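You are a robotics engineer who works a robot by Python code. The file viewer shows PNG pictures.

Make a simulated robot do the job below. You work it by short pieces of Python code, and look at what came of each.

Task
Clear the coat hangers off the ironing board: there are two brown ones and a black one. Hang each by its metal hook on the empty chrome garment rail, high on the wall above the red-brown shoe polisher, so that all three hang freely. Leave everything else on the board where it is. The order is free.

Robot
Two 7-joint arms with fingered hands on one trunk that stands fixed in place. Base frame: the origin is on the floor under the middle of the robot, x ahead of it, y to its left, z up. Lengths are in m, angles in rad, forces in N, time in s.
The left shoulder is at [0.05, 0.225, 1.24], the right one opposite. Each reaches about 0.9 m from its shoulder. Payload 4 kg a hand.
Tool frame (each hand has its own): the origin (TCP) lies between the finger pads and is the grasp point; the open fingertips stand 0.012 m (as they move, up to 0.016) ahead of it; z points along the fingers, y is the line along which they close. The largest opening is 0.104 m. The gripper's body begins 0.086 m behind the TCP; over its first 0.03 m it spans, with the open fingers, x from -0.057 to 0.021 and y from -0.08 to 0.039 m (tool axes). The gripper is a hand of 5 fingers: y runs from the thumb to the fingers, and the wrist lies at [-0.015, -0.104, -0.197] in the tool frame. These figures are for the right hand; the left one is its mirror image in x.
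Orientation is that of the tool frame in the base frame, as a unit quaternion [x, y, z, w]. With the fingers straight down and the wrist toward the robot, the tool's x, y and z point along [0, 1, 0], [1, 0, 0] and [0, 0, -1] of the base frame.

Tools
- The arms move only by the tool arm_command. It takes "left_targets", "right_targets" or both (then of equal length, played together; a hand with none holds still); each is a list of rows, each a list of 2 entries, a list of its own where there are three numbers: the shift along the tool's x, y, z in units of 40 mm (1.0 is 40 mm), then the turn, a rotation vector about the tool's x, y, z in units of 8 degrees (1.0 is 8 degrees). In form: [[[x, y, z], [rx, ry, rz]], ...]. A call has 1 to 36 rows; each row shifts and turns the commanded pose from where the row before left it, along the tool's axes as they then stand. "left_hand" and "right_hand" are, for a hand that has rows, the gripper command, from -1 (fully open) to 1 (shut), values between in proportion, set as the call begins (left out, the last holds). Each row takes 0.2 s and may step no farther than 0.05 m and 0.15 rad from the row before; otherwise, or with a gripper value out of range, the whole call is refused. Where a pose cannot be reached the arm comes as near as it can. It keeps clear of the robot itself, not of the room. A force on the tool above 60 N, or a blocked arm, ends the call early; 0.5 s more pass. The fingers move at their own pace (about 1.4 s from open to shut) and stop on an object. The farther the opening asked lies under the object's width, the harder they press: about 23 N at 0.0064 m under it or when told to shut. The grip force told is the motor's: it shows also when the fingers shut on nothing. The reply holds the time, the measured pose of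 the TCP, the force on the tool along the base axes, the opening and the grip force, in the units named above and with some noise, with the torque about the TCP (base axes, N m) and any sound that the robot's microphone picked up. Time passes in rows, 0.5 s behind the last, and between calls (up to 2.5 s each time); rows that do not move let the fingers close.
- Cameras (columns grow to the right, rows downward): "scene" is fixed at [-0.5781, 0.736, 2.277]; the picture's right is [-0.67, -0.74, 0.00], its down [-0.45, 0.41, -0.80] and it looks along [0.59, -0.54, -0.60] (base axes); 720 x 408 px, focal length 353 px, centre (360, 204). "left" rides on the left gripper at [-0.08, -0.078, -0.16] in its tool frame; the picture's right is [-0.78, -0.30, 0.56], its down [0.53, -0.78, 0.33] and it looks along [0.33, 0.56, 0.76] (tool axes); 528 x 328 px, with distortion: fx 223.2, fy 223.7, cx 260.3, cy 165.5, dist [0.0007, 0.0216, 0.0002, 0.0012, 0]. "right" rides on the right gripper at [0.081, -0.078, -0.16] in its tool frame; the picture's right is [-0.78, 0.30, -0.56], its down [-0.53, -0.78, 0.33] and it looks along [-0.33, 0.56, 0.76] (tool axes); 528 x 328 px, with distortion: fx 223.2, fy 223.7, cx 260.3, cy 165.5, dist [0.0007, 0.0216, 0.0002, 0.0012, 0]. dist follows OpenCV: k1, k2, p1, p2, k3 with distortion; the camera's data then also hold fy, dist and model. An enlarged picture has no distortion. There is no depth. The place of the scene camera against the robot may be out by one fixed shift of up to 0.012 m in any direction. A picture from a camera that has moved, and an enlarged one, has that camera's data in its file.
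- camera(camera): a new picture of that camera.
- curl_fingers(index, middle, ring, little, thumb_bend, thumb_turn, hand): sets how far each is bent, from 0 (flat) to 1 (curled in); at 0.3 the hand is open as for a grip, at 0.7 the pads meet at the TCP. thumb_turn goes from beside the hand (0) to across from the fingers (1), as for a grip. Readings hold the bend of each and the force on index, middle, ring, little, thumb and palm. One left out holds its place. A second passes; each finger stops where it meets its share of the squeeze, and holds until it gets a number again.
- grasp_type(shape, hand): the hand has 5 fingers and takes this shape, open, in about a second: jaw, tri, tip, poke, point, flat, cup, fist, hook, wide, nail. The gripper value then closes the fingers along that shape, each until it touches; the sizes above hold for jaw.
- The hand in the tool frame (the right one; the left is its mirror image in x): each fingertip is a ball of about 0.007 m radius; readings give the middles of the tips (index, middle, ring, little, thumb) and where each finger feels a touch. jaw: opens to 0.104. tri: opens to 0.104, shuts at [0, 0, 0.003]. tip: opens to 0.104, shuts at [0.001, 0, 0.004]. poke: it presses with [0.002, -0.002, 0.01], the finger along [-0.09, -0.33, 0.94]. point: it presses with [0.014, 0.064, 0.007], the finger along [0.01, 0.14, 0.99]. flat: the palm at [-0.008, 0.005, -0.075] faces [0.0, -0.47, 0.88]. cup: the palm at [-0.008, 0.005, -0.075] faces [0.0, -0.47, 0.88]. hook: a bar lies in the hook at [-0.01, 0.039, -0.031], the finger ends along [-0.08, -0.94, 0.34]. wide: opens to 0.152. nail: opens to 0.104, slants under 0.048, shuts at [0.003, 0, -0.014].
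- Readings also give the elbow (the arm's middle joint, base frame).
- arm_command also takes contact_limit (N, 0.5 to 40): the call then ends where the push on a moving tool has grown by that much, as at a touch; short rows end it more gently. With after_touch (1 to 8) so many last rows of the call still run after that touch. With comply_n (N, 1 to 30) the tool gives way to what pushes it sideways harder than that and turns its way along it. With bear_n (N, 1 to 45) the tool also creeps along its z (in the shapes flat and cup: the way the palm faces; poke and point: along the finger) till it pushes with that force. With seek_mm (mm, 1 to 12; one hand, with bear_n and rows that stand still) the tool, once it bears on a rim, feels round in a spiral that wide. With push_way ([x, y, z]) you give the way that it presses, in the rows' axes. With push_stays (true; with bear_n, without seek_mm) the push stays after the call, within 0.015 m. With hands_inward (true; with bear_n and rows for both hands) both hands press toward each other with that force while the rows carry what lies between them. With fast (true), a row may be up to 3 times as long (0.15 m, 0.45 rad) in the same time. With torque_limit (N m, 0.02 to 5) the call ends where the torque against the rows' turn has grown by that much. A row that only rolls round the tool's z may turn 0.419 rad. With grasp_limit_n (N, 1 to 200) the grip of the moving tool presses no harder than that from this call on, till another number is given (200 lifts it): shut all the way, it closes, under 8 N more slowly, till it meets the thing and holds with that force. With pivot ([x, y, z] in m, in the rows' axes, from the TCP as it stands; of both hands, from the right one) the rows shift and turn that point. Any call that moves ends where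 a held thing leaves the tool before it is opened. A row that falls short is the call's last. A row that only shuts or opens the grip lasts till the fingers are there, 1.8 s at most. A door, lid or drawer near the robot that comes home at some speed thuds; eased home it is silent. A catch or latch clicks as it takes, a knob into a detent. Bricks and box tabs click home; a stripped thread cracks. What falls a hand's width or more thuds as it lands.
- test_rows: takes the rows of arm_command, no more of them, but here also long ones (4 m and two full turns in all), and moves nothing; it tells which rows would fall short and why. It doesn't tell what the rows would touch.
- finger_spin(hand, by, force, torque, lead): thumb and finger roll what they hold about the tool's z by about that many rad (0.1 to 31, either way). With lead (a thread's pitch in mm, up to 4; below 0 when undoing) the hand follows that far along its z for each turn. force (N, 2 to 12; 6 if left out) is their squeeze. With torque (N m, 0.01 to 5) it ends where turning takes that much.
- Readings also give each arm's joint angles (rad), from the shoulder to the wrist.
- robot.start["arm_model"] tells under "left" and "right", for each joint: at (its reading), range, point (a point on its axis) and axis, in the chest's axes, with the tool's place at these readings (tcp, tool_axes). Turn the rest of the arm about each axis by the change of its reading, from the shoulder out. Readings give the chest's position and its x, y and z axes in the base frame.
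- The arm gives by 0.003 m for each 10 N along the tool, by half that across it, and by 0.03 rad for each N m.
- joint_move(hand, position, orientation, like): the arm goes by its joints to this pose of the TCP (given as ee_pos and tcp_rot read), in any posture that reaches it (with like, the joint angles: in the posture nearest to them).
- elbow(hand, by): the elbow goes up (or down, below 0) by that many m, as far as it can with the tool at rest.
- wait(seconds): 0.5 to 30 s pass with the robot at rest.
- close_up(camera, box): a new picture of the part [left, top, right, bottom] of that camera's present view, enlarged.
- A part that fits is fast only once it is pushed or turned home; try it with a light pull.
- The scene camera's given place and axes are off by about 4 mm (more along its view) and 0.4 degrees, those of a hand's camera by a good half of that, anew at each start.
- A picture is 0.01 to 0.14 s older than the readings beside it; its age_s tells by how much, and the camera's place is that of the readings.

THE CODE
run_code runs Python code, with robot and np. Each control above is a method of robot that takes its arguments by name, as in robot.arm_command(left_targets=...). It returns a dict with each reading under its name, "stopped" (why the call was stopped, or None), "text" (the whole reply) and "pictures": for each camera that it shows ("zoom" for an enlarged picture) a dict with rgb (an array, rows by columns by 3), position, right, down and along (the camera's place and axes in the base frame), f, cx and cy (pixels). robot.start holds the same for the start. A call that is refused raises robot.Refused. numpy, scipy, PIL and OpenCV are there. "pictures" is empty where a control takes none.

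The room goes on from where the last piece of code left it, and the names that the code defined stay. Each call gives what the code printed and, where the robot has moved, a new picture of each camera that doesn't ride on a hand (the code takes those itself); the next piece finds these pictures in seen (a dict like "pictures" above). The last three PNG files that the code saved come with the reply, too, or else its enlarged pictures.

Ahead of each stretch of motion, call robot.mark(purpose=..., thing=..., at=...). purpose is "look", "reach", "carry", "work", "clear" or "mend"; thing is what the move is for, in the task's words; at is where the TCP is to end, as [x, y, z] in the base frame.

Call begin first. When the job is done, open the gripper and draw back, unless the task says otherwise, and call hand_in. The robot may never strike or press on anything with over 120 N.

Request:
begin()

```text
The code runs in /workdir/runs/start0.
time: 0.0
left_ee_pos: [0.5401, 0.2254, 1.4428]
left_tcp_rot: [0.708, 0.707, 0.0, 0.0]
left_force: [-0.4, 0.0, 0.3]
left_ft_torque: [0.01, 0.02, 0.0]
left_finger_gap: 0.1035
left_grasp_force: 0.2
left_shape: jaw
left_bend: [0.3, 0.3, 0.3, 0.3, 0.3, 0.97]
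left_finger forces: [0.1, 0.0, 0.1, 0.0, 0.0, 0.0]
left_fingertips: [[-0.0064, 0.0581, 0.0024], [0.0104, 0.0595, 0.004], [0.028, 0.0602, 0.0007], [0.0423, 0.0571, -0.0191], [0.0, -0.0595, 0.0017]]
left_joint angles: [2.51, 0.672, -1.789, 1.356, 1.801, -1.587, 0.661]
left_elbow: [0.2249, 0.4303, 1.469]
right_ee_pos: [0.538, -0.2248, 1.4422]
right_tcp_rot: [0.707, 0.707, 0.001, -0.001]
right_force: [0.5, 0.6, -0.7]
right_ft_torque: [0.03, -0.04, -0.01]
right_finger_gap: 0.1036
right_grasp_force: 0.1
right_shape: jaw
right_bend: [0.3, 0.3, 0.3, 0.3, 0.3, 0.97]
right_finger forces: [0.1, 0.1, 0.0, 0.0, 0.1, 0.0]
right_fingertips: [[0.0068, 0.0588, 0.0035], [-0.0105, 0.0593, 0.0041], [-0.0287, 0.0588, -0.0004], [-0.0438, 0.0565, -0.0193], [-0.0001, -0.059, 0.0022]]
right_joint angles: [2.154, 0.651, -1.201, 1.356, 1.447, -1.883, 0.679]
right_elbow: [0.2888, -0.4248, 1.4058]
chest position: [-0.0003, 0.0007, 1.241]
chest axes: [[1.0, 0.0, 0.0], [0.0, 1.0, 0.0], [0.0, 0.0, 1.0]]
at 0 s; pictures: scene
```

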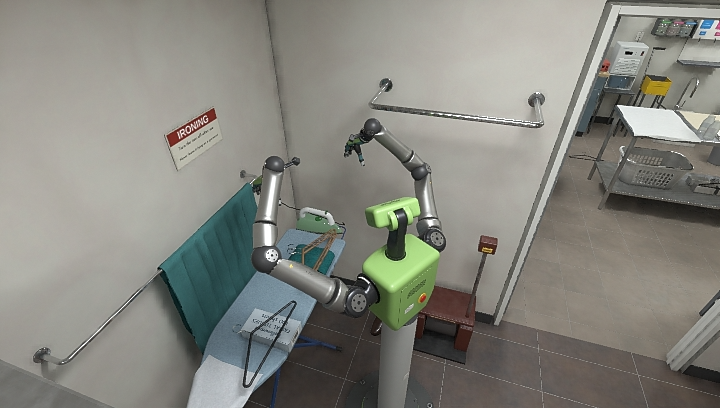

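```python
from PIL import Image
import json
print(robot.start.keys())
print(robot.start['arm_model'])
for k,v in robot.start['pictures'].items():
    print(k,{a:b for a,b in v.items() if a!='rgb'})
def sv(p,name,scale=1):
    im=Image.fromarray(np.asarray(p['rgb']).astype(np.uint8))
    if scale!=1: im=im.resize((int(im.width*scale),int(im.height*scale)),Image.LANCZOS)
    im.save(name)
z1=robot.close_up(camera='scene',box=[180,180,380,408])
print(z1['text'])
sv(z1['pictures']['zoom'],'z1.png')
l=robot.camera(camera='left'); r=robot.camera(camera='right')
sv(l['pictures']['left'],'l.png',2); sv(r['pictures']['right'],'r.png',2)
print({a:b for a,b in l['pictures']['left'].items() if a!='rgb'})
print({a:b for a,b in z1['pictures']['zoom'].items() if a!='rgb'}, z1['pictures']['zoom']['rgb'].shape)
```

```text
dict_keys(['stopped', 'text', 'time', 'left_ee_pos', 'left_tcp_rot', 'left_force', 'left_ft_torque', 'left_finger_gap', 'left_grasp_force', 'left_shape', 'left_bend', 'left_finger forces', 'left_fingertips', 'left_joint angles', 'left_elbow', 'right_ee_pos', 'right_tcp_rot', 'right_force', 'right_ft_torque', 'right_finger_gap', 'right_grasp_force', 'right_shape', 'right_bend', 'right_finger forces', 'right_fingertips', 'right_joint angles', 'right_elbow', 'chest position', 'chest axes', 'pictures', 'arm_model'])
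{'left': {'at': [2.50926, 0.67143, -1.78931, 1.35664, 1.80048, -1.5872, 0.66218], 'range': [[-1.15192, 2.96706], [-0.40143, 2.56563], [-2.56563, 2.56563], [0.03491, 2.51327], [-2.86234, 2.86234], [-2.00713, 2.00713], [-3.00197, 3.00197]], 'point': [[0.05, 0.155, 0.0], [0.05, 0.225, 0.0], [0.0986, 0.2903, 0.0663], [0.2226, 0.4274, 0.2283], [0.2949, 0.3779, 0.2906], [0.434, 0.24, 0.4001], [0.4671, 0.24, 0.3561]], 'axis': [[0.0, -1.0, 0.0], [-0.8067, 0.0, 0.591], [-0.4627, -0.6221, -0.6316], [0.7078, 0.1697, -0.6857], [-0.6199, 0.6147, -0.4878], [-0.491, -0.7887, -0.3699], [-0.6018, 0.0001, 0.7986]], 'slides': [False, False, False, False, False, False, False], 'tcp': [0.5384, 0.225, 0.2028], 'tool_axes': [[0.0, 1.0, -0.0001], [1.0, 0.0, 0.0], [0.0, -0.0001, -1.0]]}, 'right': {'at': [2.15426, 0.65014, -1.20044, 1.35595, 1.44723, -1.88391, 0.67823], 'range': [[-1.15192, 2.96706], [-0.40143, 2.56563], [-2.56563, 2.56563], [0.03491, 2.51327], [-2.86234, 2.86234], [-2.00713, 2.00713], [-3.00197, 3.00197]], 'point': [[0.05, -0.155, 0.0], [0.05, -0.225, 0.0], [0.1198, -0.2886, 0.046], [0.288, -0.422, 0.1657], [0.3428, -0.3741, 0.2448], [0.4341, -0.2404, 0.4001], [0.4672, -0.2403, 0.3562]], 'axis': [[0.0, -1.0, 0.0], [0.5509, 0.0, -0.8346], [0.6643, -0.6053, 0.4385], [-0.6964, -0.288, 0.6574], [0.407, 0.5959, 0.6923], [0.5009, -0.7794, 0.3764], [0.6013, 0.0005, -0.799]], 'slides': [False, False, False, False, False, False, False], 'tcp': [0.5384, -0.2252, 0.2028], 'tool_axes': [[0.0006, 1.0, 0.0011], [1.0, -0.0006, -0.0006], [-0.0006, 0.0011, -1.0]]}}
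scene {'position': array([-0.5781,  0.736 ,  2.277 ]), 'right': array([-0.6739, -0.7389,  0.    ]), 'down': array([-0.446 ,  0.4068, -0.7972]), 'along': array([ 0.589 , -0.5372, -0.6037]), 'f': 353.2, 'cx': 360.0, 'cy': 204.0, 'age_s': 0.035}
right {'position': array([ 0.461 , -0.1445,  1.6031]), 'right': array([ 0.2957, -0.7769,  0.5558]), 'down': array([-0.777 , -0.5341, -0.3332]), 'along': array([ 0.5557, -0.3333, -0.7616]), 'f': 223.2, 'cx': 260.3, 'cy': 165.5, 'fy': 223.7, 'dist': array([0.0007, 0.0216, 0.0002, 0.0012, 0.    ]), 'model': 'radial', 'age_s': 0.032}
left {'position': array([0.4602, 0.144 , 1.6047]), 'right': array([-0.2961, -0.7759, -0.5571]), 'down': array([-0.7769,  0.5349, -0.332 ]), 'along': array([ 0.5556,  0.3345, -0.7611]), 'f': 223.2, 'cx': 260.3, 'cy': 165.5, 'fy': 223.7, 'dist': array([0.0007, 0.0216, 0.0002, 0.0012, 0.    ]), 'model': 'radial', 'age_s': 0.031}
1.79 times; it has an f, cx and cy of its own
{'position': array([0.4602, 0.144 , 1.6047]), 'right': array([-0.2961, -0.7759, -0.5571]), 'down': array([-0.7769,  0.5349, -0.332 ]), 'along': array([ 0.5556,  0.3345, -0.7611]), 'f': 223.2, 'cx': 260.3, 'cy': 165.5, 'fy': 223.7, 'dist': array([0.0007, 0.0216, 0.0002, 0.0012, 0.    ]), 'model': 'radial', 'age_s': 0.031}
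{'position': array([-0.5781,  0.736 ,  2.277 ]), 'right': array([-0.6739, -0.7389,  0.    ]), 'down': array([-0.446 ,  0.4068, -0.7972]), 'along': array([ 0.589 , -0.5372, -0.6037]), 'f': 632.0, 'cx': 503.2, 'cy': 42.9, 'age_s': 0.035} (408, 720, 3)
at 0 s; pictures: z1.png, l.png, r.png
```

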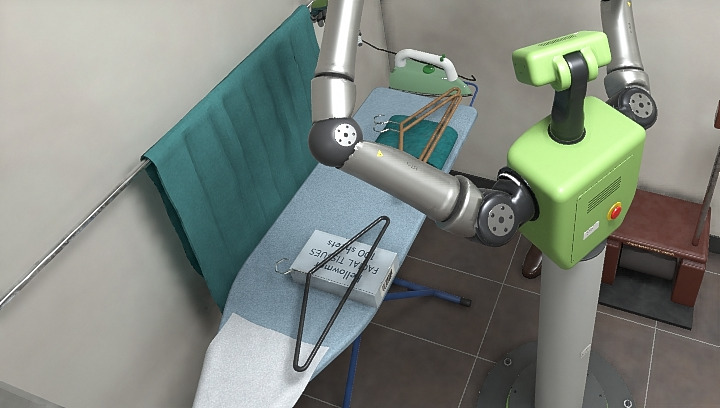

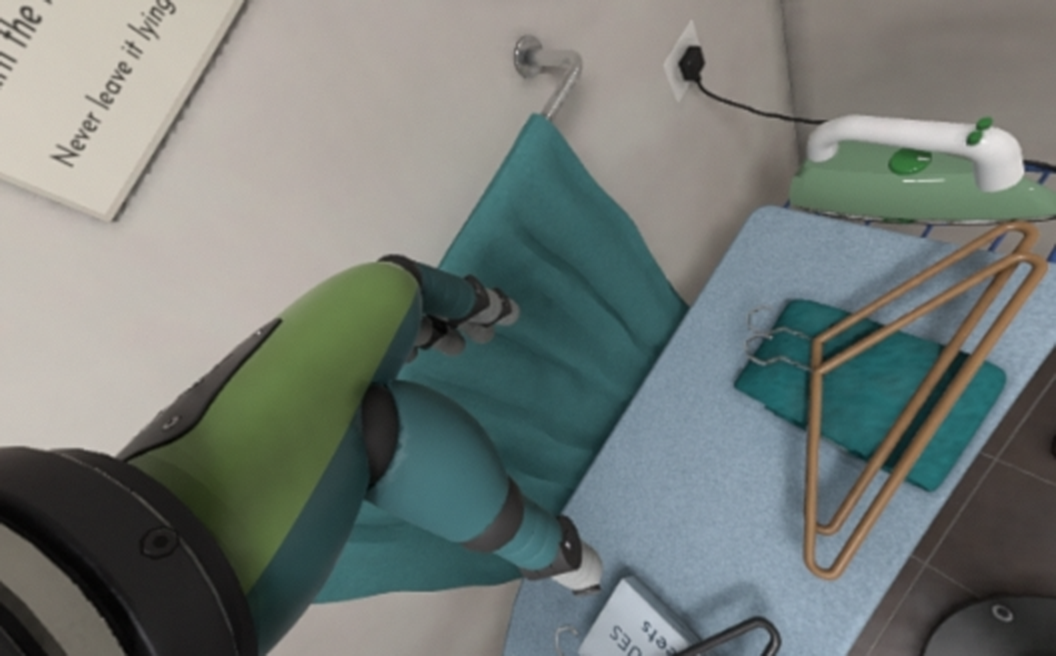

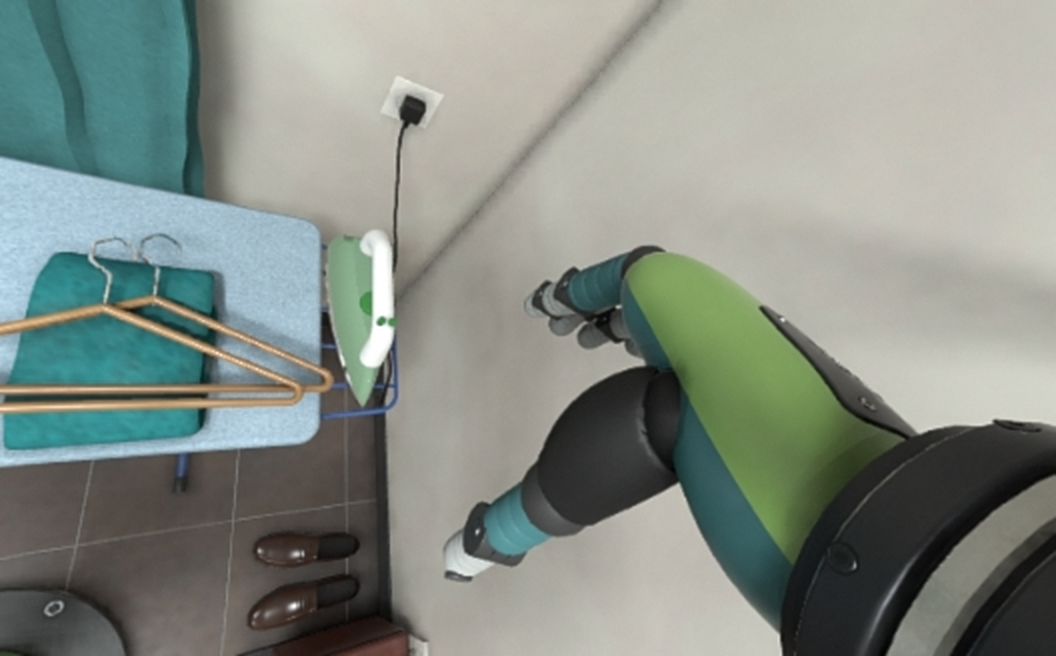

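```python
def zoom(cam,box,name=None,scale=1):
    z=robot.close_up(camera=cam,box=box)['pictures']['zoom']
    if name: sv(z,name,scale)
    return z
zs_b=zoom('scene',[270,215,360,280],'zs_b.png',1.5)
zl_b=zoom('left',[350,100,528,300],'zl_b.png',2)
zr_b=zoom('right',[0,105,180,225],'zr_b.png',2)
for z in (zs_b,zl_b,zr_b): print({a:b for a,b in z.items() if a!='rgb'}, z['rgb'].shape)
```

```text
{'position': array([-0.5781,  0.736 ,  2.277 ]), 'right': array([-0.6739, -0.7389,  0.    ]), 'down': array([-0.446 ,  0.4068, -0.7972]), 'along': array([ 0.589 , -0.5372, -0.6037]), 'f': 2216.9, 'cx': 642.5, 'cy': -69.0, 'age_s': 0.035} (408, 720, 3)
{'position': array([0.4602, 0.144 , 1.6047]), 'right': array([-0.2961, -0.7759, -0.5571]), 'down': array([-0.7769,  0.5349, -0.332 ]), 'along': array([ 0.5556,  0.3345, -0.7611]), 'f': 369.3, 'cx': 90.4, 'cy': 107.8, 'age_s': 0.031} (328, 528, 3)
{'position': array([ 0.461 , -0.1445,  1.6031]), 'right': array([ 0.2957, -0.7769,  0.5558]), 'down': array([-0.777 , -0.5341, -0.3332]), 'along': array([ 0.5557, -0.3333, -0.7616]), 'f': 612.3, 'cx': 720.1, 'cy': 165.5, 'age_s': 0.032} (328, 528, 3)
at 0 s; pictures: zs_b.png, zl_b.png, zr_b.png
```

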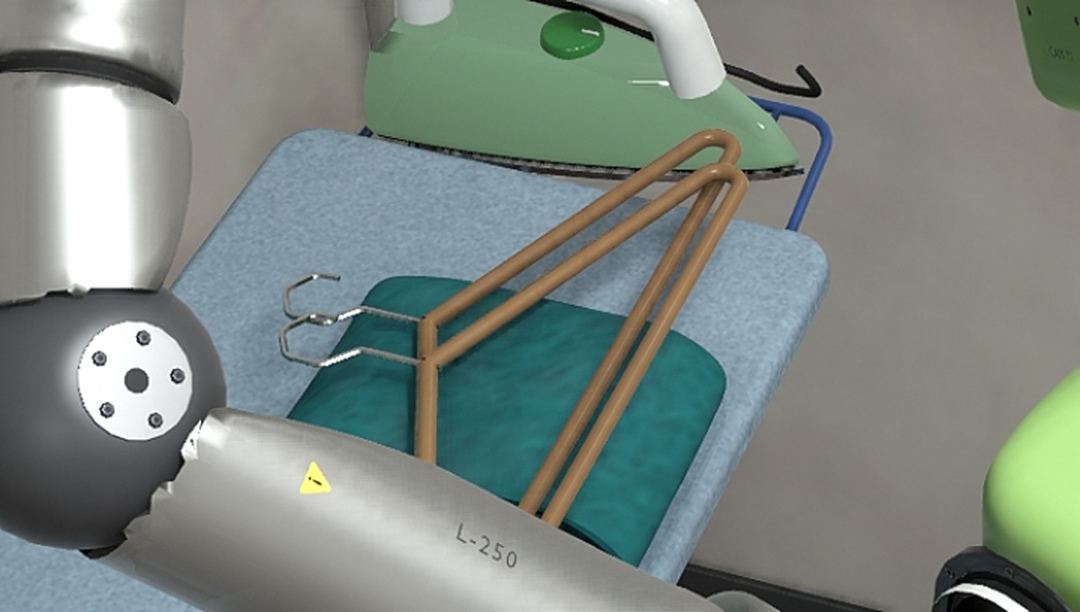

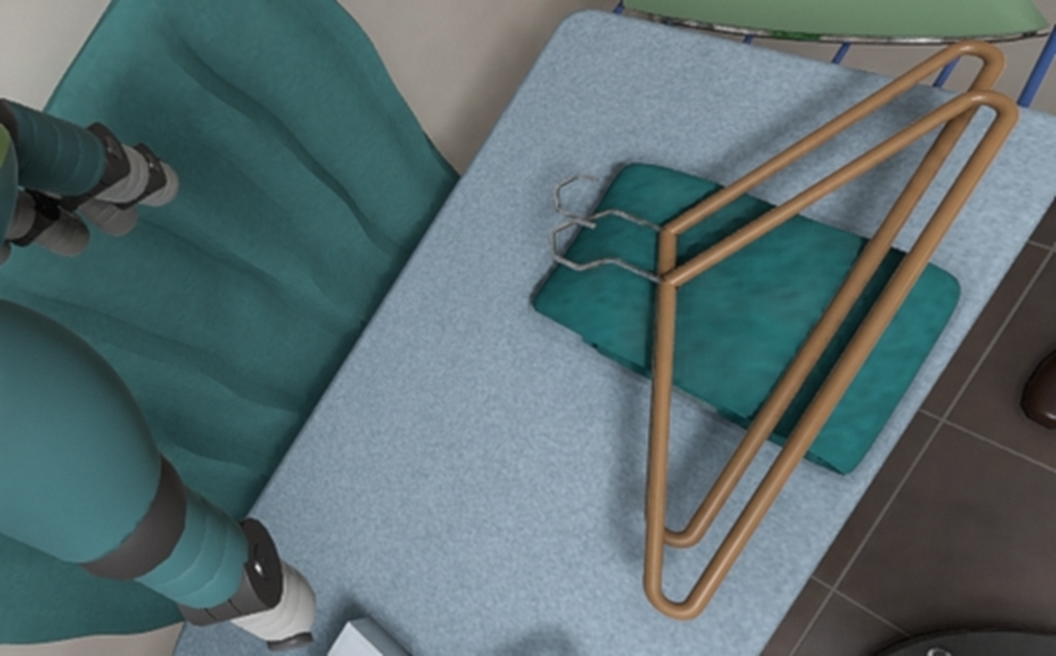

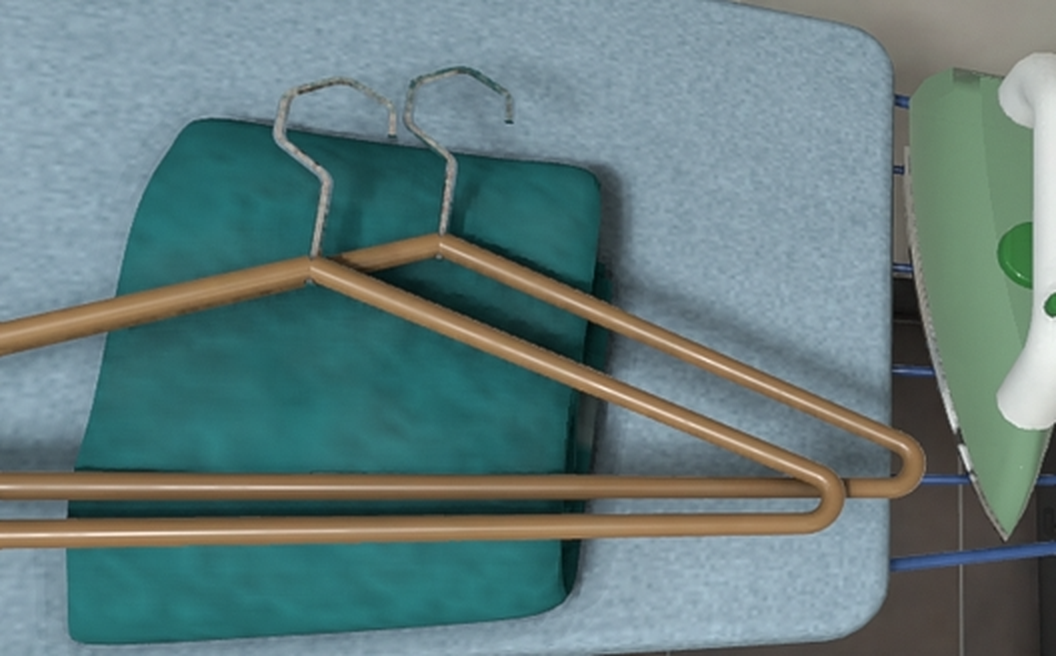

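```python
zs_k=zoom('scene',[215,290,325,400],'zs_k.png',1.5)
zs_r=zoom('scene',[355,60,565,150],'zs_r.png',1.5)
zl_k=zoom('left',[250,260,420,328],'zl_k.png',2)
for z in (zs_k,zs_r,zl_k): print({a:b for a,b in z.items() if a!='rgb'}, z['rgb'].shape)
```

```text
{'position': array([-0.5781,  0.736 ,  2.277 ]), 'right': array([-0.6739, -0.7389,  0.    ]), 'down': array([-0.446 ,  0.4068, -0.7972]), 'along': array([ 0.589 , -0.5372, -0.6037]), 'f': 1310.0, 'cx': 693.8, 'cy': -319.0, 'age_s': 0.035} (408, 720, 3)
{'position': array([-0.5781,  0.736 ,  2.277 ]), 'right': array([-0.6739, -0.7389,  0.    ]), 'down': array([-0.446 ,  0.4068, -0.7972]), 'along': array([ 0.589 , -0.5372, -0.6037]), 'f': 1210.9, 'cx': 17.1, 'cy': 543.4, 'age_s': 0.035} (408, 720, 3)
{'position': array([0.4602, 0.144 , 1.6047]), 'right': array([-0.2961, -0.7759, -0.5571]), 'down': array([-0.7769,  0.5349, -0.332 ]), 'along': array([ 0.5556,  0.3345, -0.7611]), 'f': 701.5, 'cx': 32.6, 'cy': -188.5, 'age_s': 0.031} (328, 528, 3)
at 0 s; pictures: zs_k.png, zs_r.png, zl_k.png
```

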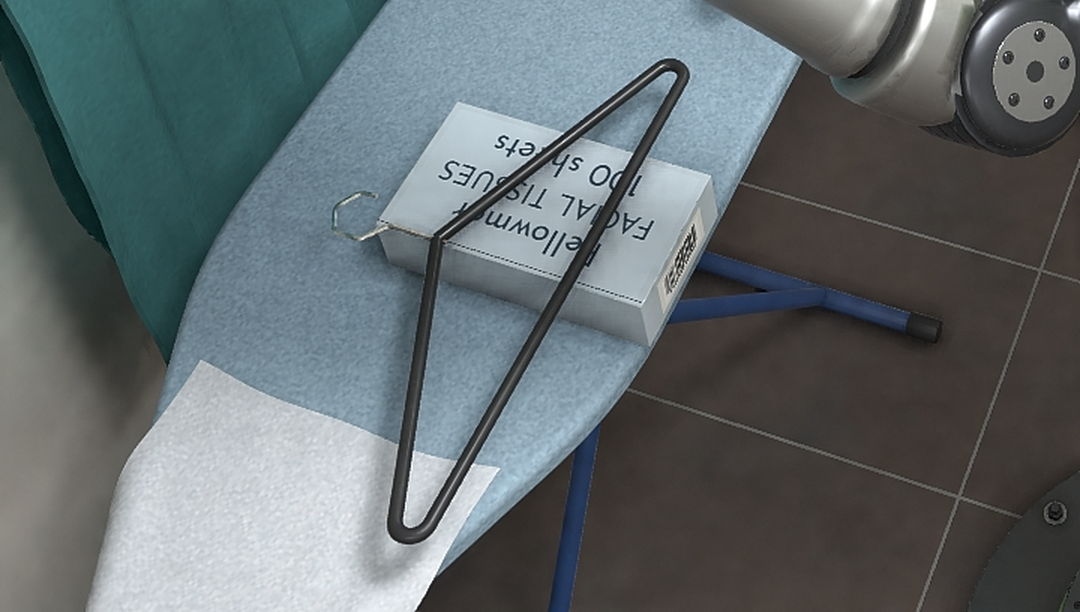

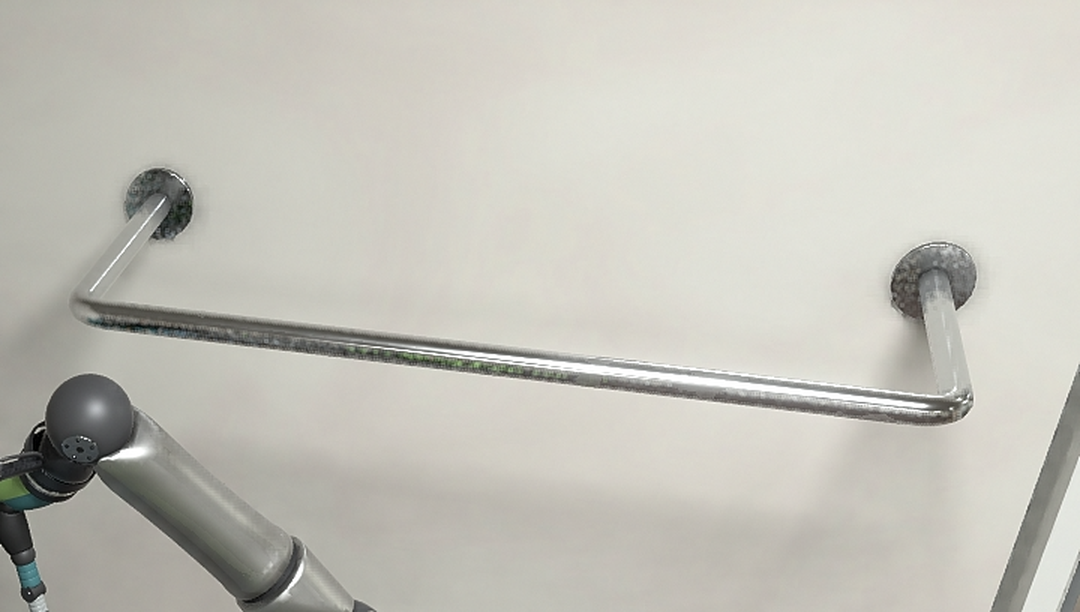

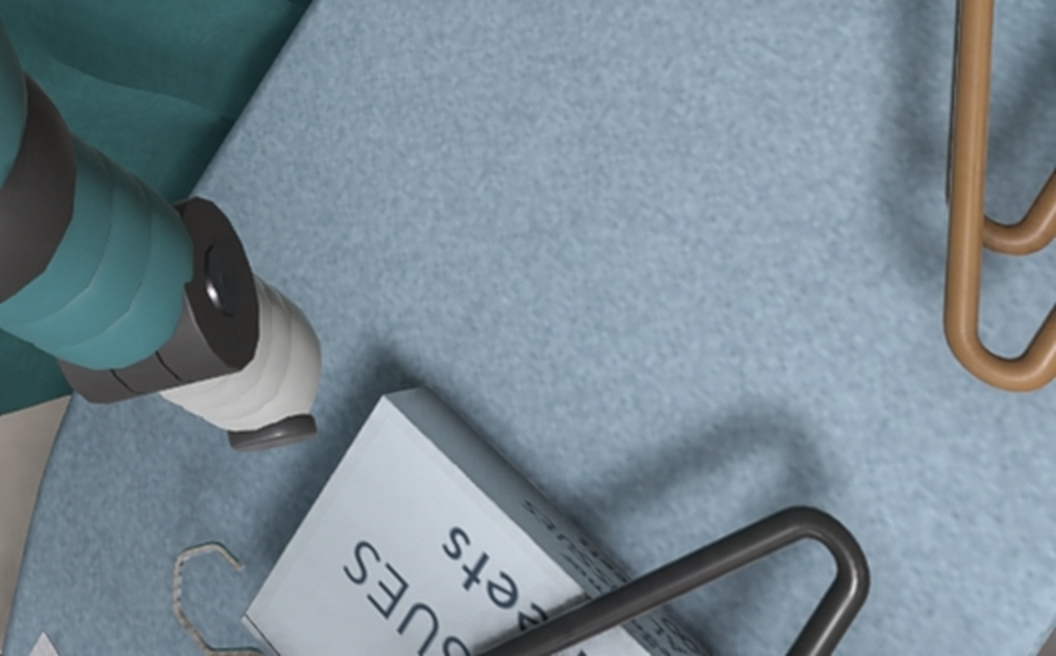

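```python
import cv2
from scipy.spatial.transform import Rotation as Rot
np.set_printoptions(precision=4,suppress=True,linewidth=160)
def ray(p,u,v,s=1):
    if s!=1:
        u=(u+0.5)/s-0.5; v=(v+0.5)/s-0.5
    if 'dist' in p:
        K=np.array([[p['f'],0,p['cx']],[0,p['fy'],p['cy']],[0,0,1]])
        x,y=cv2.undistortPoints(np.array([[[u,v]]],float),K,np.array(p['dist']))[0,0]
    else:
        x=(u-p['cx'])/p['f']; y=(v-p['cy'])/p.get('fy',p['f'])
    d=np.array(p['along'])+x*np.array(p['right'])+y*np.array(p['down'])
    return np.array(p['position']),d/np.linalg.norm(d)
def proj(p,P,s=1):
    P=np.atleast_2d(P)-p['position']
    c=np.stack([P@p['right'],P@p['down'],P@p['along']],1)
    if 'dist' in p:
        K=np.array([[p['f'],0,p['cx']],[0,p['fy'],p['cy']],[0,0,1]])
        uv=cv2.projectPoints(c,np.zeros(3),np.zeros(3),K,np.array(p['dist']))[0][:,0]
    else:
        uv=np.stack([p['cx']+p['f']*c[:,0]/c[:,2],p['cy']+p.get('fy',p['f'])*c[:,1]/c[:,2]],1)
    return (uv+0.5)*s-0.5
def tri(*rays):
    A=np.zeros((3,3));b=np.zeros(3)
    for o,d in rays:
        M=np.eye(3)-np.outer(d,d);A+=M;b+=M@o
    P=np.linalg.solve(A,b)
    return P,np.array([np.linalg.norm(np.cross(P-o,d)) for o,d in rays])
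def onz(r,z):
    o,d=r; return o+d*(z-o[2])/d[2]
def onplane(r,P,n):
    o,d=r; return o+d*((P-o)@n)/(d@n)
pts={'top apex':((430,362),(668,282),(314,268)),
 'bot apex':((428,322),(668,233),(441,244)),
 'top end':((735,177),(1001,103),(833,497)),
 'bot end':((722,137),(984,51),(914,462)),
 'top hooktip':((330,320),(595,225),(392,136)),
 'bot hooktip':((339,278),(598,179),(509,123)),
 'top neck':((360,351),(608,261),(328,180)),
 'bot neck':((360,309),(610,212),(452,160))}
for k,(a,b,c) in pts.items():
    print(k,tri(ray(zs_b,*a,1.5),ray(zl_b,*b,2),ray(zr_b,*c,2)),tri(ray(zl_b,*b,2),ray(zr_b,*c,2))[0])
print('black end',tri(ray(zs_k,676,67,1.5),ray(zl_k,826,527,2)))
print('black tip',tri(ray(zs_k,377,197,1.5),ray(zl_k,241,569,2)))
print('box corner',tri(ray(zs_k,459,101,1.5),ray(zl_k,385,395,2)))
print('box corner2',tri(ray(zs_k,378,219,1.5),ray(zl_k,245,617,2)))
S0=robot.start['pictures']['scene']
zf=zoom('scene',[400,220,560,380],'zf.png',1.5)
zf2=zoom('scene',[280,190,400,330],'zf2.png',1.5)
```

```text
top apex (array([0.6251, 0.0658, 0.9365]), array([0.0143, 0.0049, 0.0097])) [0.6288 0.0702 0.9437]
bot apex (array([0.6629, 0.0418, 0.9249]), array([0.0142, 0.0045, 0.0101])) [0.6663 0.0463 0.9318]
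top end (array([ 0.6384, -0.1666,  0.9263]), array([0.0143, 0.0015, 0.0156])) [ 0.637  -0.1562  0.9518]
bot end (array([ 0.6779, -0.1898,  0.9187]), array([0.0129, 0.0013, 0.0138])) [ 0.6758 -0.18    0.9406]
top hooktip (array([0.6941, 0.0843, 0.9339]), array([0.0125, 0.0032, 0.0094])) [0.6951 0.0867 0.9463]
bot hooktip (array([0.7304, 0.0578, 0.9253]), array([0.0149, 0.0048, 0.0102])) [0.7327 0.0617 0.9357]
top neck (array([0.662 , 0.0891, 0.934 ]), array([0.0149, 0.0064, 0.0092])) [0.6675 0.0946 0.9347]
bot neck (array([0.7007, 0.0644, 0.9239]), array([0.0153, 0.006 , 0.0098])) [0.7057 0.0695 0.9271]
black end (array([0.3981, 0.273 , 0.9228]), array([0.0107, 0.0107]))
black tip (array([0.4498, 0.5162, 0.931 ]), array([0.0112, 0.0112]))
box corner (array([0.4919, 0.4225, 0.9236]), array([0.0109, 0.0109]))
box corner2 (array([0.433 , 0.524 , 0.9279]), array([0.0106, 0.0106]))
at 0 s; pictures: zf.png, zf2.png
```

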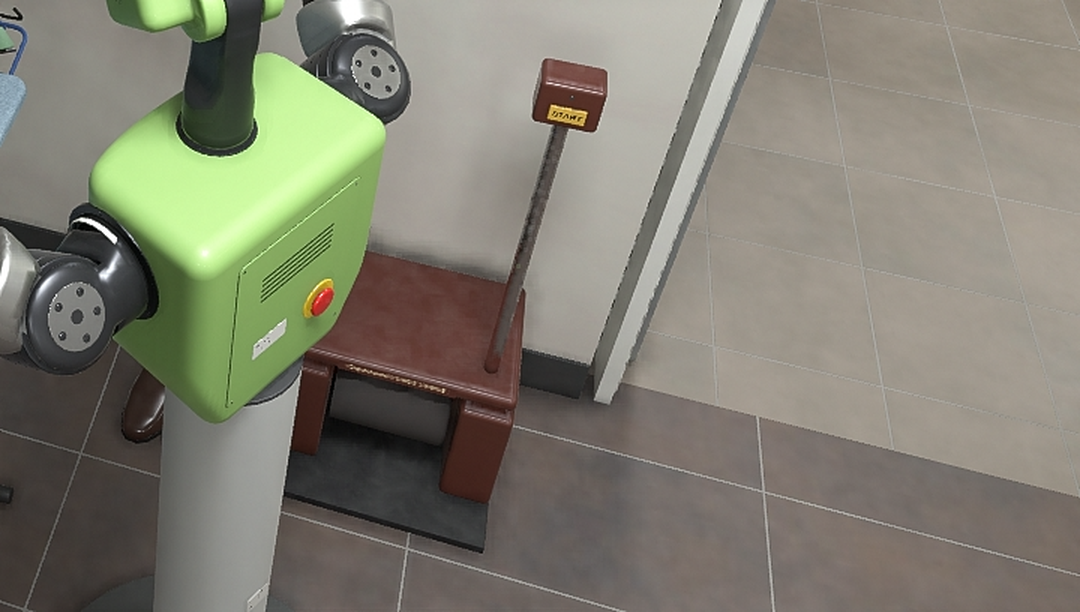

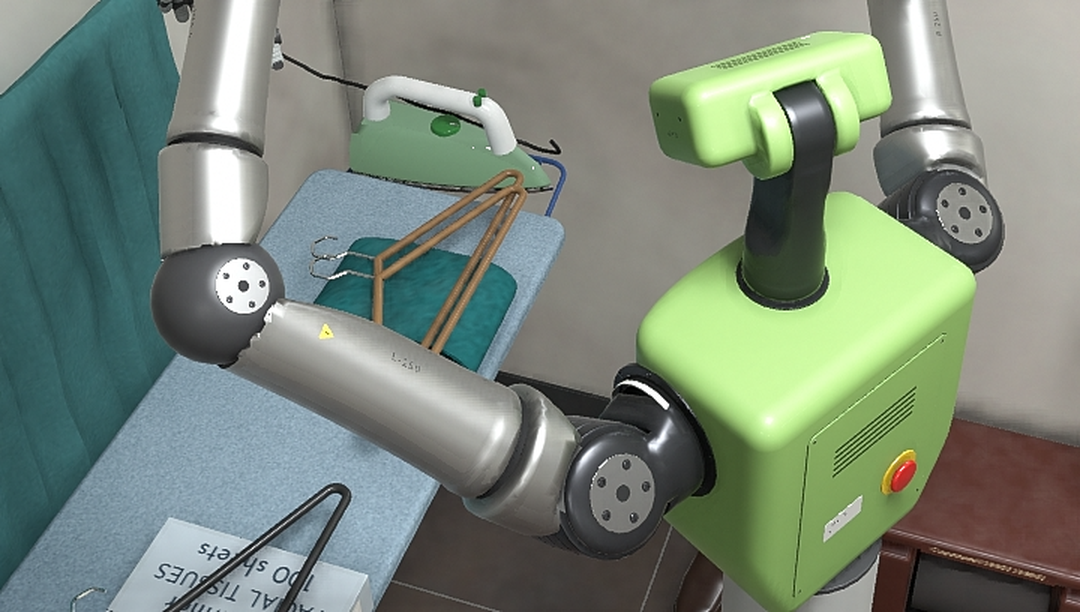

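```python
for uv in [(522,388),(580,399),(514,427),(763,491),(1079,575),(758,416),(622,383),(1079,495),(81,452),(409,534),(775,611)]:
    print(uv,onz(ray(zf,*uv,1.5),0))
print(onz(ray(zs_k,1041,269,1.5),0),onz(ray(zs_k,959,497,1.5),0))
R0=r['pictures']['right'];L0=l['pictures']['left']
for uv in [(375,420),(378,600),(346,450),(346,505),(234,520),(240,450),(76,545)]:
    print(uv,onz(ray(R0,*uv,2),0))
zra=zoom('scene',[330,110,410,175],'zra.png',1.5)
zla=zoom('scene',[235,145,315,210],'zla.png',1.5)
zr_f=zoom('right',[210,110,340,300],'zr_f.png',2)
```

```text
(522, 388) [ 0.001  -0.9497  0.    ]
(580, 399) [-0.088  -1.0112  0.    ]
(514, 427) [-0.0367 -0.8651  0.    ]
(763, 491) [-0.4147 -1.0865  0.    ]
(1079, 575) [-0.8542 -1.3374  0.    ]
(758, 416) [-0.3365 -1.2286  0.    ]
(622, 383) [-0.1239 -1.1033  0.    ]
(1079, 495) [-0.8036 -1.5013  0.    ]
(81, 452) [ 0.4764 -0.2251  0.    ]
(409, 534) [-0.0318 -0.5454  0.    ]
(775, 611) [-0.5301 -0.8901  0.    ]
[ 0.4749 -0.2245  0.    ] [0.3236 0.0422 0.    ]
(375, 420) [ 0.9456 -0.4375  0.    ]
(378, 600) [ 0.4567 -0.7134  0.    ]
(346, 450) [ 0.8123 -0.3995  0.    ]
(346, 505) [ 0.6619 -0.4851  0.    ]
(234, 520) [ 0.5137 -0.2208  0.    ]
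(240, 450) [ 0.6817 -0.1262  0.    ]
(76, 545) [0.3595 0.0466 0.    ]
at 0 s; pictures: zra.png, zla.png, zr_f.png
```

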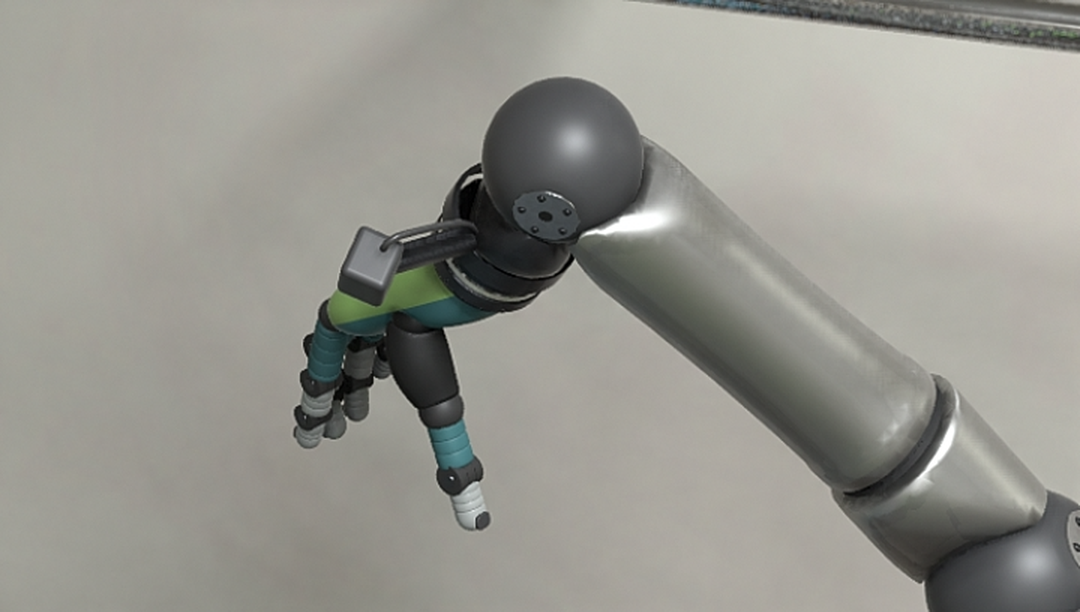

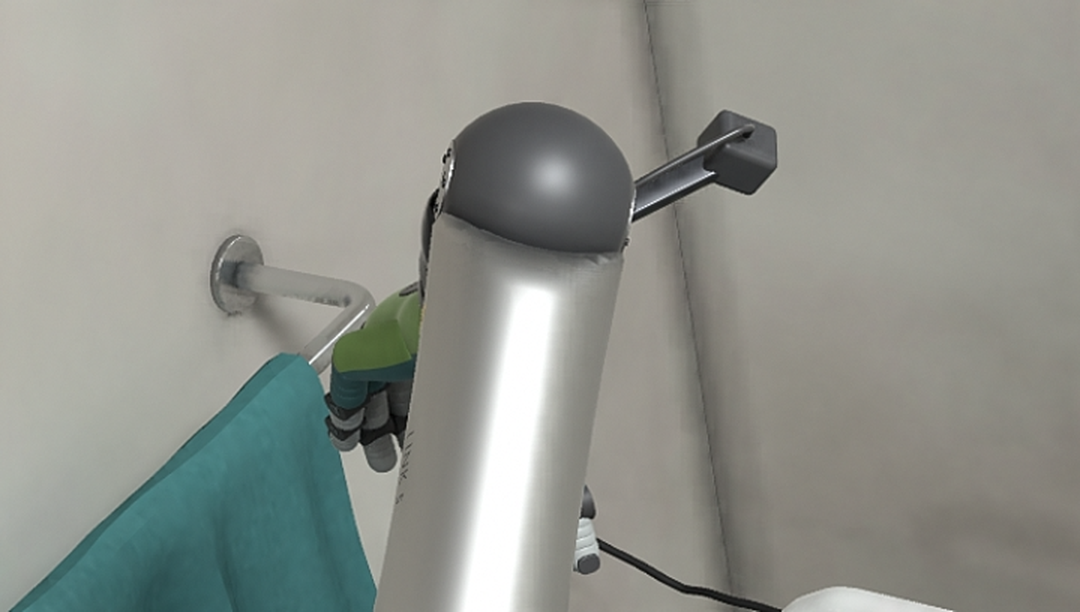

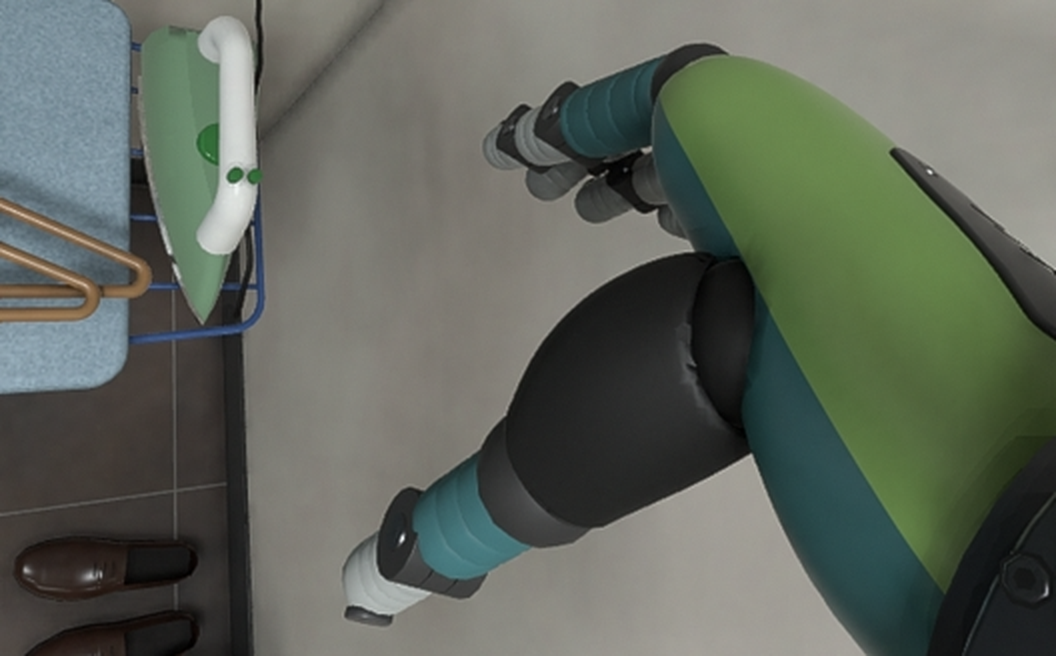

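```python
from PIL import ImageDraw
AM=robot.start['arm_model']
CH=np.array([0,0,1.24])
def fk(hand,q,full=False):
    m=AM[hand]; T=np.eye(4); pts=[];axs=[]
    for i in range(7):
        a=np.array(m['axis'][i]);a=a/np.linalg.norm(a);p=np.array(m['point'][i])
        pts.append(T[:3,:3]@p+T[:3,3]+CH);axs.append(T[:3,:3]@a)
        Rm=Rot.from_rotvec(a*(q[i]-m['at'][i])).as_matrix()
        Ti=np.eye(4);Ti[:3,:3]=Rm;Ti[:3,3]=p-Rm@p
        T=T@Ti
    P=T[:3,:3]@np.array(m['tcp'])+T[:3,3]+CH
    Rm=T[:3,:3]@Rot.from_matrix(np.array(m['tool_axes']).T).as_matrix()
    return (P,Rm,np.array(pts),np.array(axs)) if full else (P,Rm)
def draw(p,P,name,s=1.5,rad=None,lines=None):
    im=Image.fromarray(np.asarray(p['rgb']).astype(np.uint8)); im=im.resize((int(im.width*s),int(im.height*s)),Image.LANCZOS)
    d=ImageDraw.Draw(im)
    if P is not None and len(P):
      for i,(u,v) in enumerate(proj(p,np.array(P),s)):
        d.ellipse([u-2,v-2,u+2,v+2],fill=(255,0,0))
        if rad is not None:
            rr=rad[i]*p['f']*s/((P[i]-p['position'])@p['along']); d.ellipse([u-rr,v-rr,u+rr,v+rr],outline=(255,0,0))
    for L in (lines or []):
        d.line([tuple(x) for x in proj(p,np.array(L),s)],fill=(255,0,0),width=1)
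    im.save(name)
st=robot.start
for h,z,n in (('right',zra,'a.png'),('left',zla,'b.png')):
    P,Rm,pp,_=fk(h,AM[h]['at'],True)
    tips=P+np.array(st[h+'_fingertips'])@Rm.T
    print(h,P,pp,proj(z,np.vstack([pp[5],tips]),1.5))
    draw(z,np.vstack([pp[5],tips]),n,1.5,[0.042]+[0.007]*5)
P,Rm,pp,_=fk('left',AM['left']['at'],True);P2,Rm2,pp2,_=fk('right',AM['right']['at'],True)
draw(zf2,np.vstack([pp[1],pp[3],pp2[3],st['left_elbow'],st['right_elbow']]),'c.png',1.5,[0.05]*5)
for i in range(6):
    x=robot.camera(camera='left'); print(x['pictures']['left']['position'],x['pictures']['left']['along'],x.get('left_ee_pos'),x.get('time'))
```

```text
right [ 0.5384 -0.2252  1.4428] [[ 0.05   -0.155   1.24  ]
 [ 0.05   -0.225   1.24  ]
 [ 0.1198 -0.2886  1.286 ]
 [ 0.288  -0.422   1.4057]
 [ 0.3428 -0.3741  1.4848]
 [ 0.4341 -0.2404  1.6401]
 [ 0.4672 -0.2403  1.5962]] [[532.9621 132.1129]
 [277.3116 409.7652]
 [302.3545 399.4481]
 [329.4716 380.6584]
 [353.7105 340.3491]
 [441.2532 488.9677]]
left [0.5384 0.225  1.4428] [[0.05   0.155  1.24  ]
 [0.05   0.225  1.24  ]
 [0.0986 0.2903 1.3063]
 [0.2226 0.4274 1.4683]
 [0.2949 0.3779 1.5306]
 [0.434  0.24   1.6401]
 [0.4671 0.24   1.5961]] [[499.0534 167.9007]
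 [417.744  403.7028]
 [382.9317 419.9171]
 [344.911  428.5188]
 [310.3764 406.7294]
 [546.3953 525.0555]]
[0.4602 0.144  1.6047] [ 0.5556  0.3345 -0.7611] None None
[0.4602 0.144  1.6047] [ 0.5556  0.3345 -0.7611] None None
[0.4602 0.144  1.6047] [ 0.5556  0.3345 -0.7611] None None
[0.4602 0.144  1.6047] [ 0.5556  0.3345 -0.7611] None None
[0.4602 0.144  1.6047] [ 0.5556  0.3345 -0.7611] None None
[0.4602 0.144  1.6047] [ 0.5556  0.3345 -0.7611] None None
at 0 s; pictures: a.png, b.png, c.png
```

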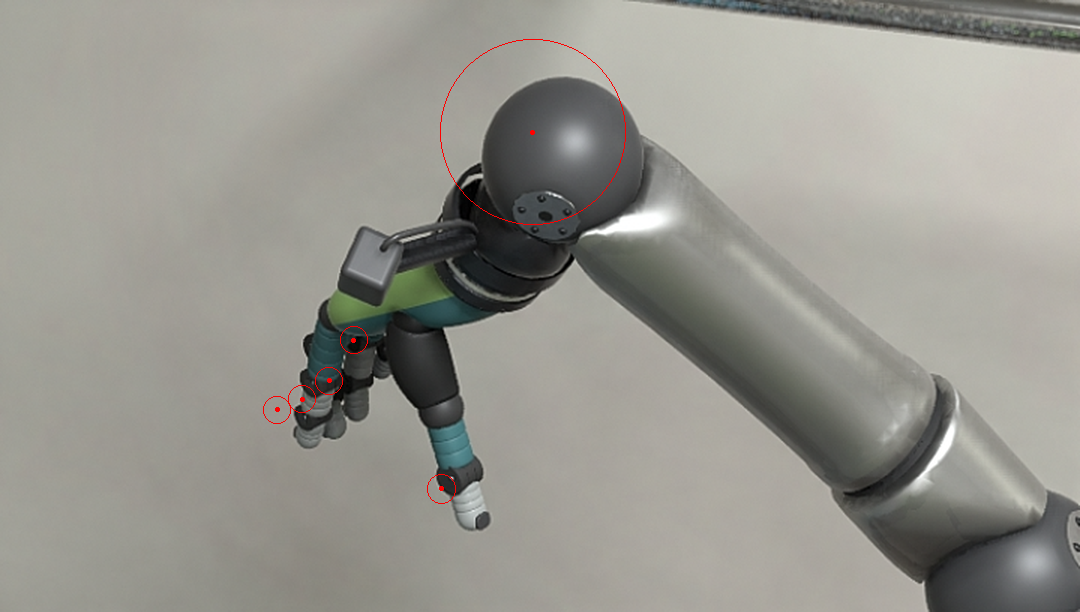

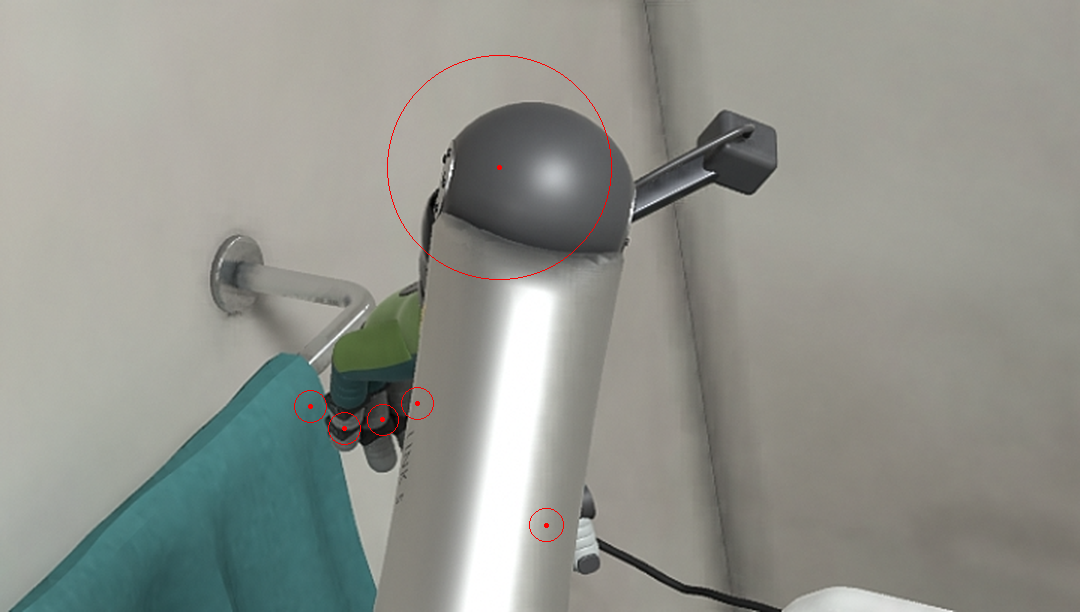

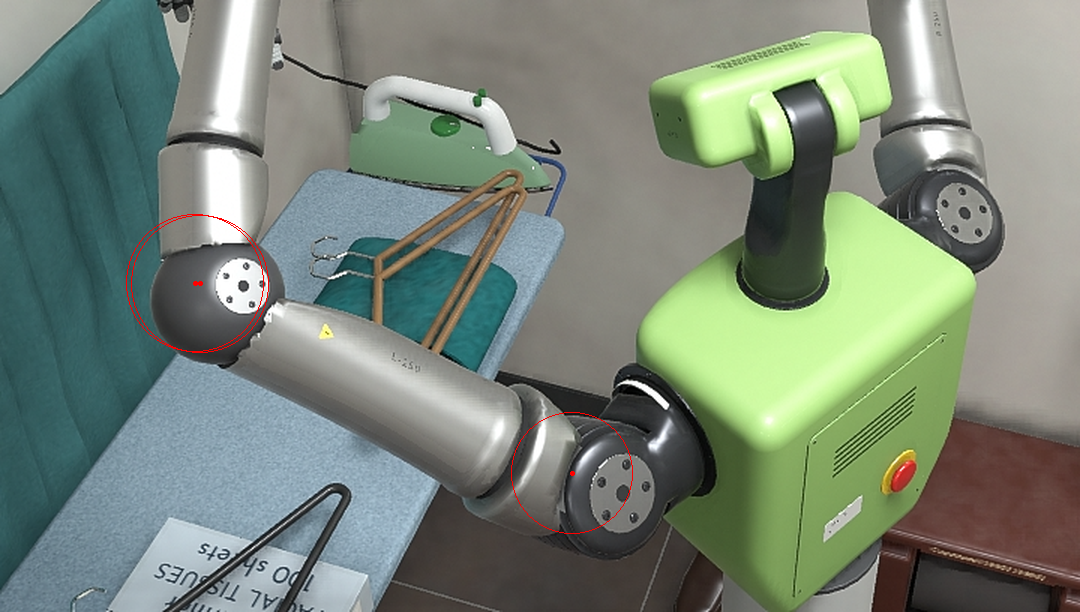

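```python
from scipy.optimize import least_squares
def corr(p,x):
    q=dict(p); Rm=Rot.from_rotvec(x[3:6]).as_matrix()
    q['position']=np.array(p['position'])+x[:3]
    for k in ('right','down','along'): q[k]=Rm@np.array(p[k])
    return q
Pr,Rr,ppr,_=fk('right',AM['right']['at'],True);Pl,Rl,ppl,_=fk('left',AM['left']['at'],True)
tr=Pr+np.array(st['right_fingertips'])@Rr.T; tl=Pl+np.array(st['left_fingertips'])@Rl.T
known=[('s',zra,1.5,(563,158.5),ppr[5],0.001),('s',zra,1.5,(470,515),tr[4],0.0015),('s',zra,1.5,(307,434),tr[0],0.0015),('s',zra,1.5,(333,424),tr[1],0.0015),('s',zra,1.5,(357,406),tr[2],0.0015),
('s',zla,1.5,(533,203),ppl[5],0.001),('s',zla,1.5,(380,455),tl[2],0.0015),('s',zf2,1.5,(218,298),ppl[3],0.001)]
ties={k:[('s',zs_b,1.5,a),('l',zl_b,2,b),('r',zr_b,2,c)] for k,(a,b,c) in pts.items()}
ties['black end']=[('s',zs_k,1.5,(676,67)),('l',zl_k,2,(826,527))]
ties['black tip']=[('s',zs_k,1.5,(377,197)),('l',zl_k,2,(241,569))]
ties['box1']=[('s',zs_k,1.5,(459,101)),('l',zl_k,2,(385,395))]
ties['box2']=[('s',zs_k,1.5,(378,219)),('l',zl_k,2,(245,617))]
ties['floor1']=[('s',zs_k,1.5,(1041,269)),('l',zl_b,2,(943,420)),('r',R0,2,(234,520))]
ties['floor2']=[('s',zs_k,1.5,(959,497)),('l',zl_b,2,(834,589)),('r',R0,2,(76,545))]
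ties['irontip']=[('s',zs_b,1.5,(799,164)),('r',zr_b,2,(1007,540))]
names=list(ties)
def res(x):
    X={'s':x[:6],'l':x[6:12],'r':x[12:18]}
    out=list(x[:3]/0.008)+list(x[3:6]/0.005)+list(x[6:9]/0.002)+list(x[9:12]/0.004)+list(x[12:15]/0.002)+list(x[15:18]/0.004)
    for c,p,s,uv,P,sg in known:
        o,d=ray(corr(p,X[c]),*uv,s); out+=list(np.cross(P-o,d)/sg)
    for i,k in enumerate(names):
        P=x[18+3*i:21+3*i]
        for c,p,s,uv in ties[k]:
            o,d=ray(corr(p,X[c]),*uv,s); out+=list(np.cross(P-o,d)/(0.004 if 'floor' in k else 0.002 if 'end' in k else 0.001))
        if 'floor' in k: out.append(P[2]/0.001)
    return np.array(out)
x0=np.concatenate([np.zeros(18)]+[tri(*[ray(p,*uv,s) for c,p,s,uv in ties[k]])[0] for k in names])
sol=least_squares(res,x0,loss='soft_l1')
x=sol.x; XS,XL,XR=x[:6],x[6:12],x[12:18]
print(XS,XL,XR,sol.cost)
for i,k in enumerate(names):
    print(k,x[18+3*i:21+3*i],tri(*[ray(corr(p,{'s':XS,'l':XL,'r':XR}[c]),*uv,s) for c,p,s,uv in ties[k]])[1])
for c,p,s,uv,P,sg in known: print(proj(corr(p,XS),P,s)-uv)
```

```text
[ 0.0047  0.0011  0.0065  0.0022 -0.0064  0.0039] [ 0.0005 -0.0015 -0.0003 -0.0021 -0.0009  0.0038] [-0.001   0.0005  0.0005  0.0015  0.0045 -0.0008] 18.286004679168613
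top apex [0.6252 0.0689 0.9523] [0.0004 0.0004 0.0001]
bot apex [0.6623 0.0454 0.9411] [0.0002 0.0005 0.0004]
top end [ 0.6334 -0.1568  0.951 ] [0.0026 0.0027 0.0052]
bot end [ 0.6726 -0.1793  0.9436] [0.001  0.0024 0.0033]
top hooktip [0.6935 0.0875 0.9484] [0.0025 0.0024 0.0008]
bot hooktip [0.7296 0.0614 0.9396] [0.0005 0.001  0.0006]
top neck [0.6619 0.0917 0.9487] [0.0009 0.0016 0.0008]
bot neck [0.7002 0.0676 0.9387] [0.0008 0.0012 0.0004]
black end [0.4051 0.2747 0.9374] [0.0013 0.0013]
black tip [0.4565 0.5172 0.9401] [0.0003 0.0003]
box1 [0.4982 0.4238 0.9347] [0.0001 0.0001]
box2 [0.4398 0.5249 0.937 ] [0.0004 0.0004]
floor1 [ 0.5041 -0.2183 -0.    ] [0.0008 0.0006 0.0014]
floor2 [ 0.351   0.0486 -0.    ] [0.0006 0.0014 0.0015]
irontip [ 0.6873 -0.2505  0.8686] [0.0005 0.0005]
[[-0.7111  0.493 ]]
[[ 0.8468 -0.9078]]
[[-0.3118  1.0271]]
[[-1.3897  0.5697]]
[[ 1.6003 -0.3238]]
[[ 1.1019 -2.8418]]
[[-0.5598  2.6178]]
[[0.0149 0.4375]]
at 0 s; pictures: none, as the robot has not moved
```

```python
cs=lambda p:corr(p,XS)
for uv in [(522,388),(580,399),(514,427),(763,491),(1079,575),(758,416),(622,383),(1079,495),(81,452),(409,534),(775,611)]:
    print(uv,onz(ray(cs(zf),*uv,1.5),0))
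for uv in [(222,350),(226,483),(231,640),(175,490),(175,300),(176,640)]:
    print(uv,onz(ray(corr(zr_f,XR),*uv,2),0))
zw=zoom('scene',[465,300,515,335],'zw.png',1.5)
zrl=zoom('scene',[360,70,420,120],'zrl.png',1.5)
zrr=zoom('scene',[500,85,560,135],'zrr.png',1.5)
```

```text
(522, 388) [ 0.0286 -0.946   0.    ]
(580, 399) [-0.0606 -1.0074  0.    ]
(514, 427) [-0.0095 -0.8612  0.    ]
(763, 491) [-0.388  -1.0824  0.    ]
(1079, 575) [-0.8267 -1.3323  0.    ]
(758, 416) [-0.309  -1.2246  0.    ]
(622, 383) [-0.0963 -1.0996  0.    ]
(1079, 495) [-0.7755 -1.496   0.    ]
(81, 452) [ 0.5048 -0.2194  0.    ]
(409, 534) [-0.0057 -0.541   0.    ]
(775, 611) [-0.5043 -0.886   0.    ]
(222, 350) [ 0.9278 -0.4353  0.    ]
(226, 483) [ 0.7058 -0.564   0.    ]
(231, 640) [ 0.4711 -0.7006  0.    ]
(175, 490) [ 0.6585 -0.4819  0.    ]
(175, 300) [ 0.9725 -0.3044  0.    ]
(176, 640) [ 0.4418 -0.6063  0.    ]
at 0 s; pictures: zw.png, zrl.png, zrr.png
```

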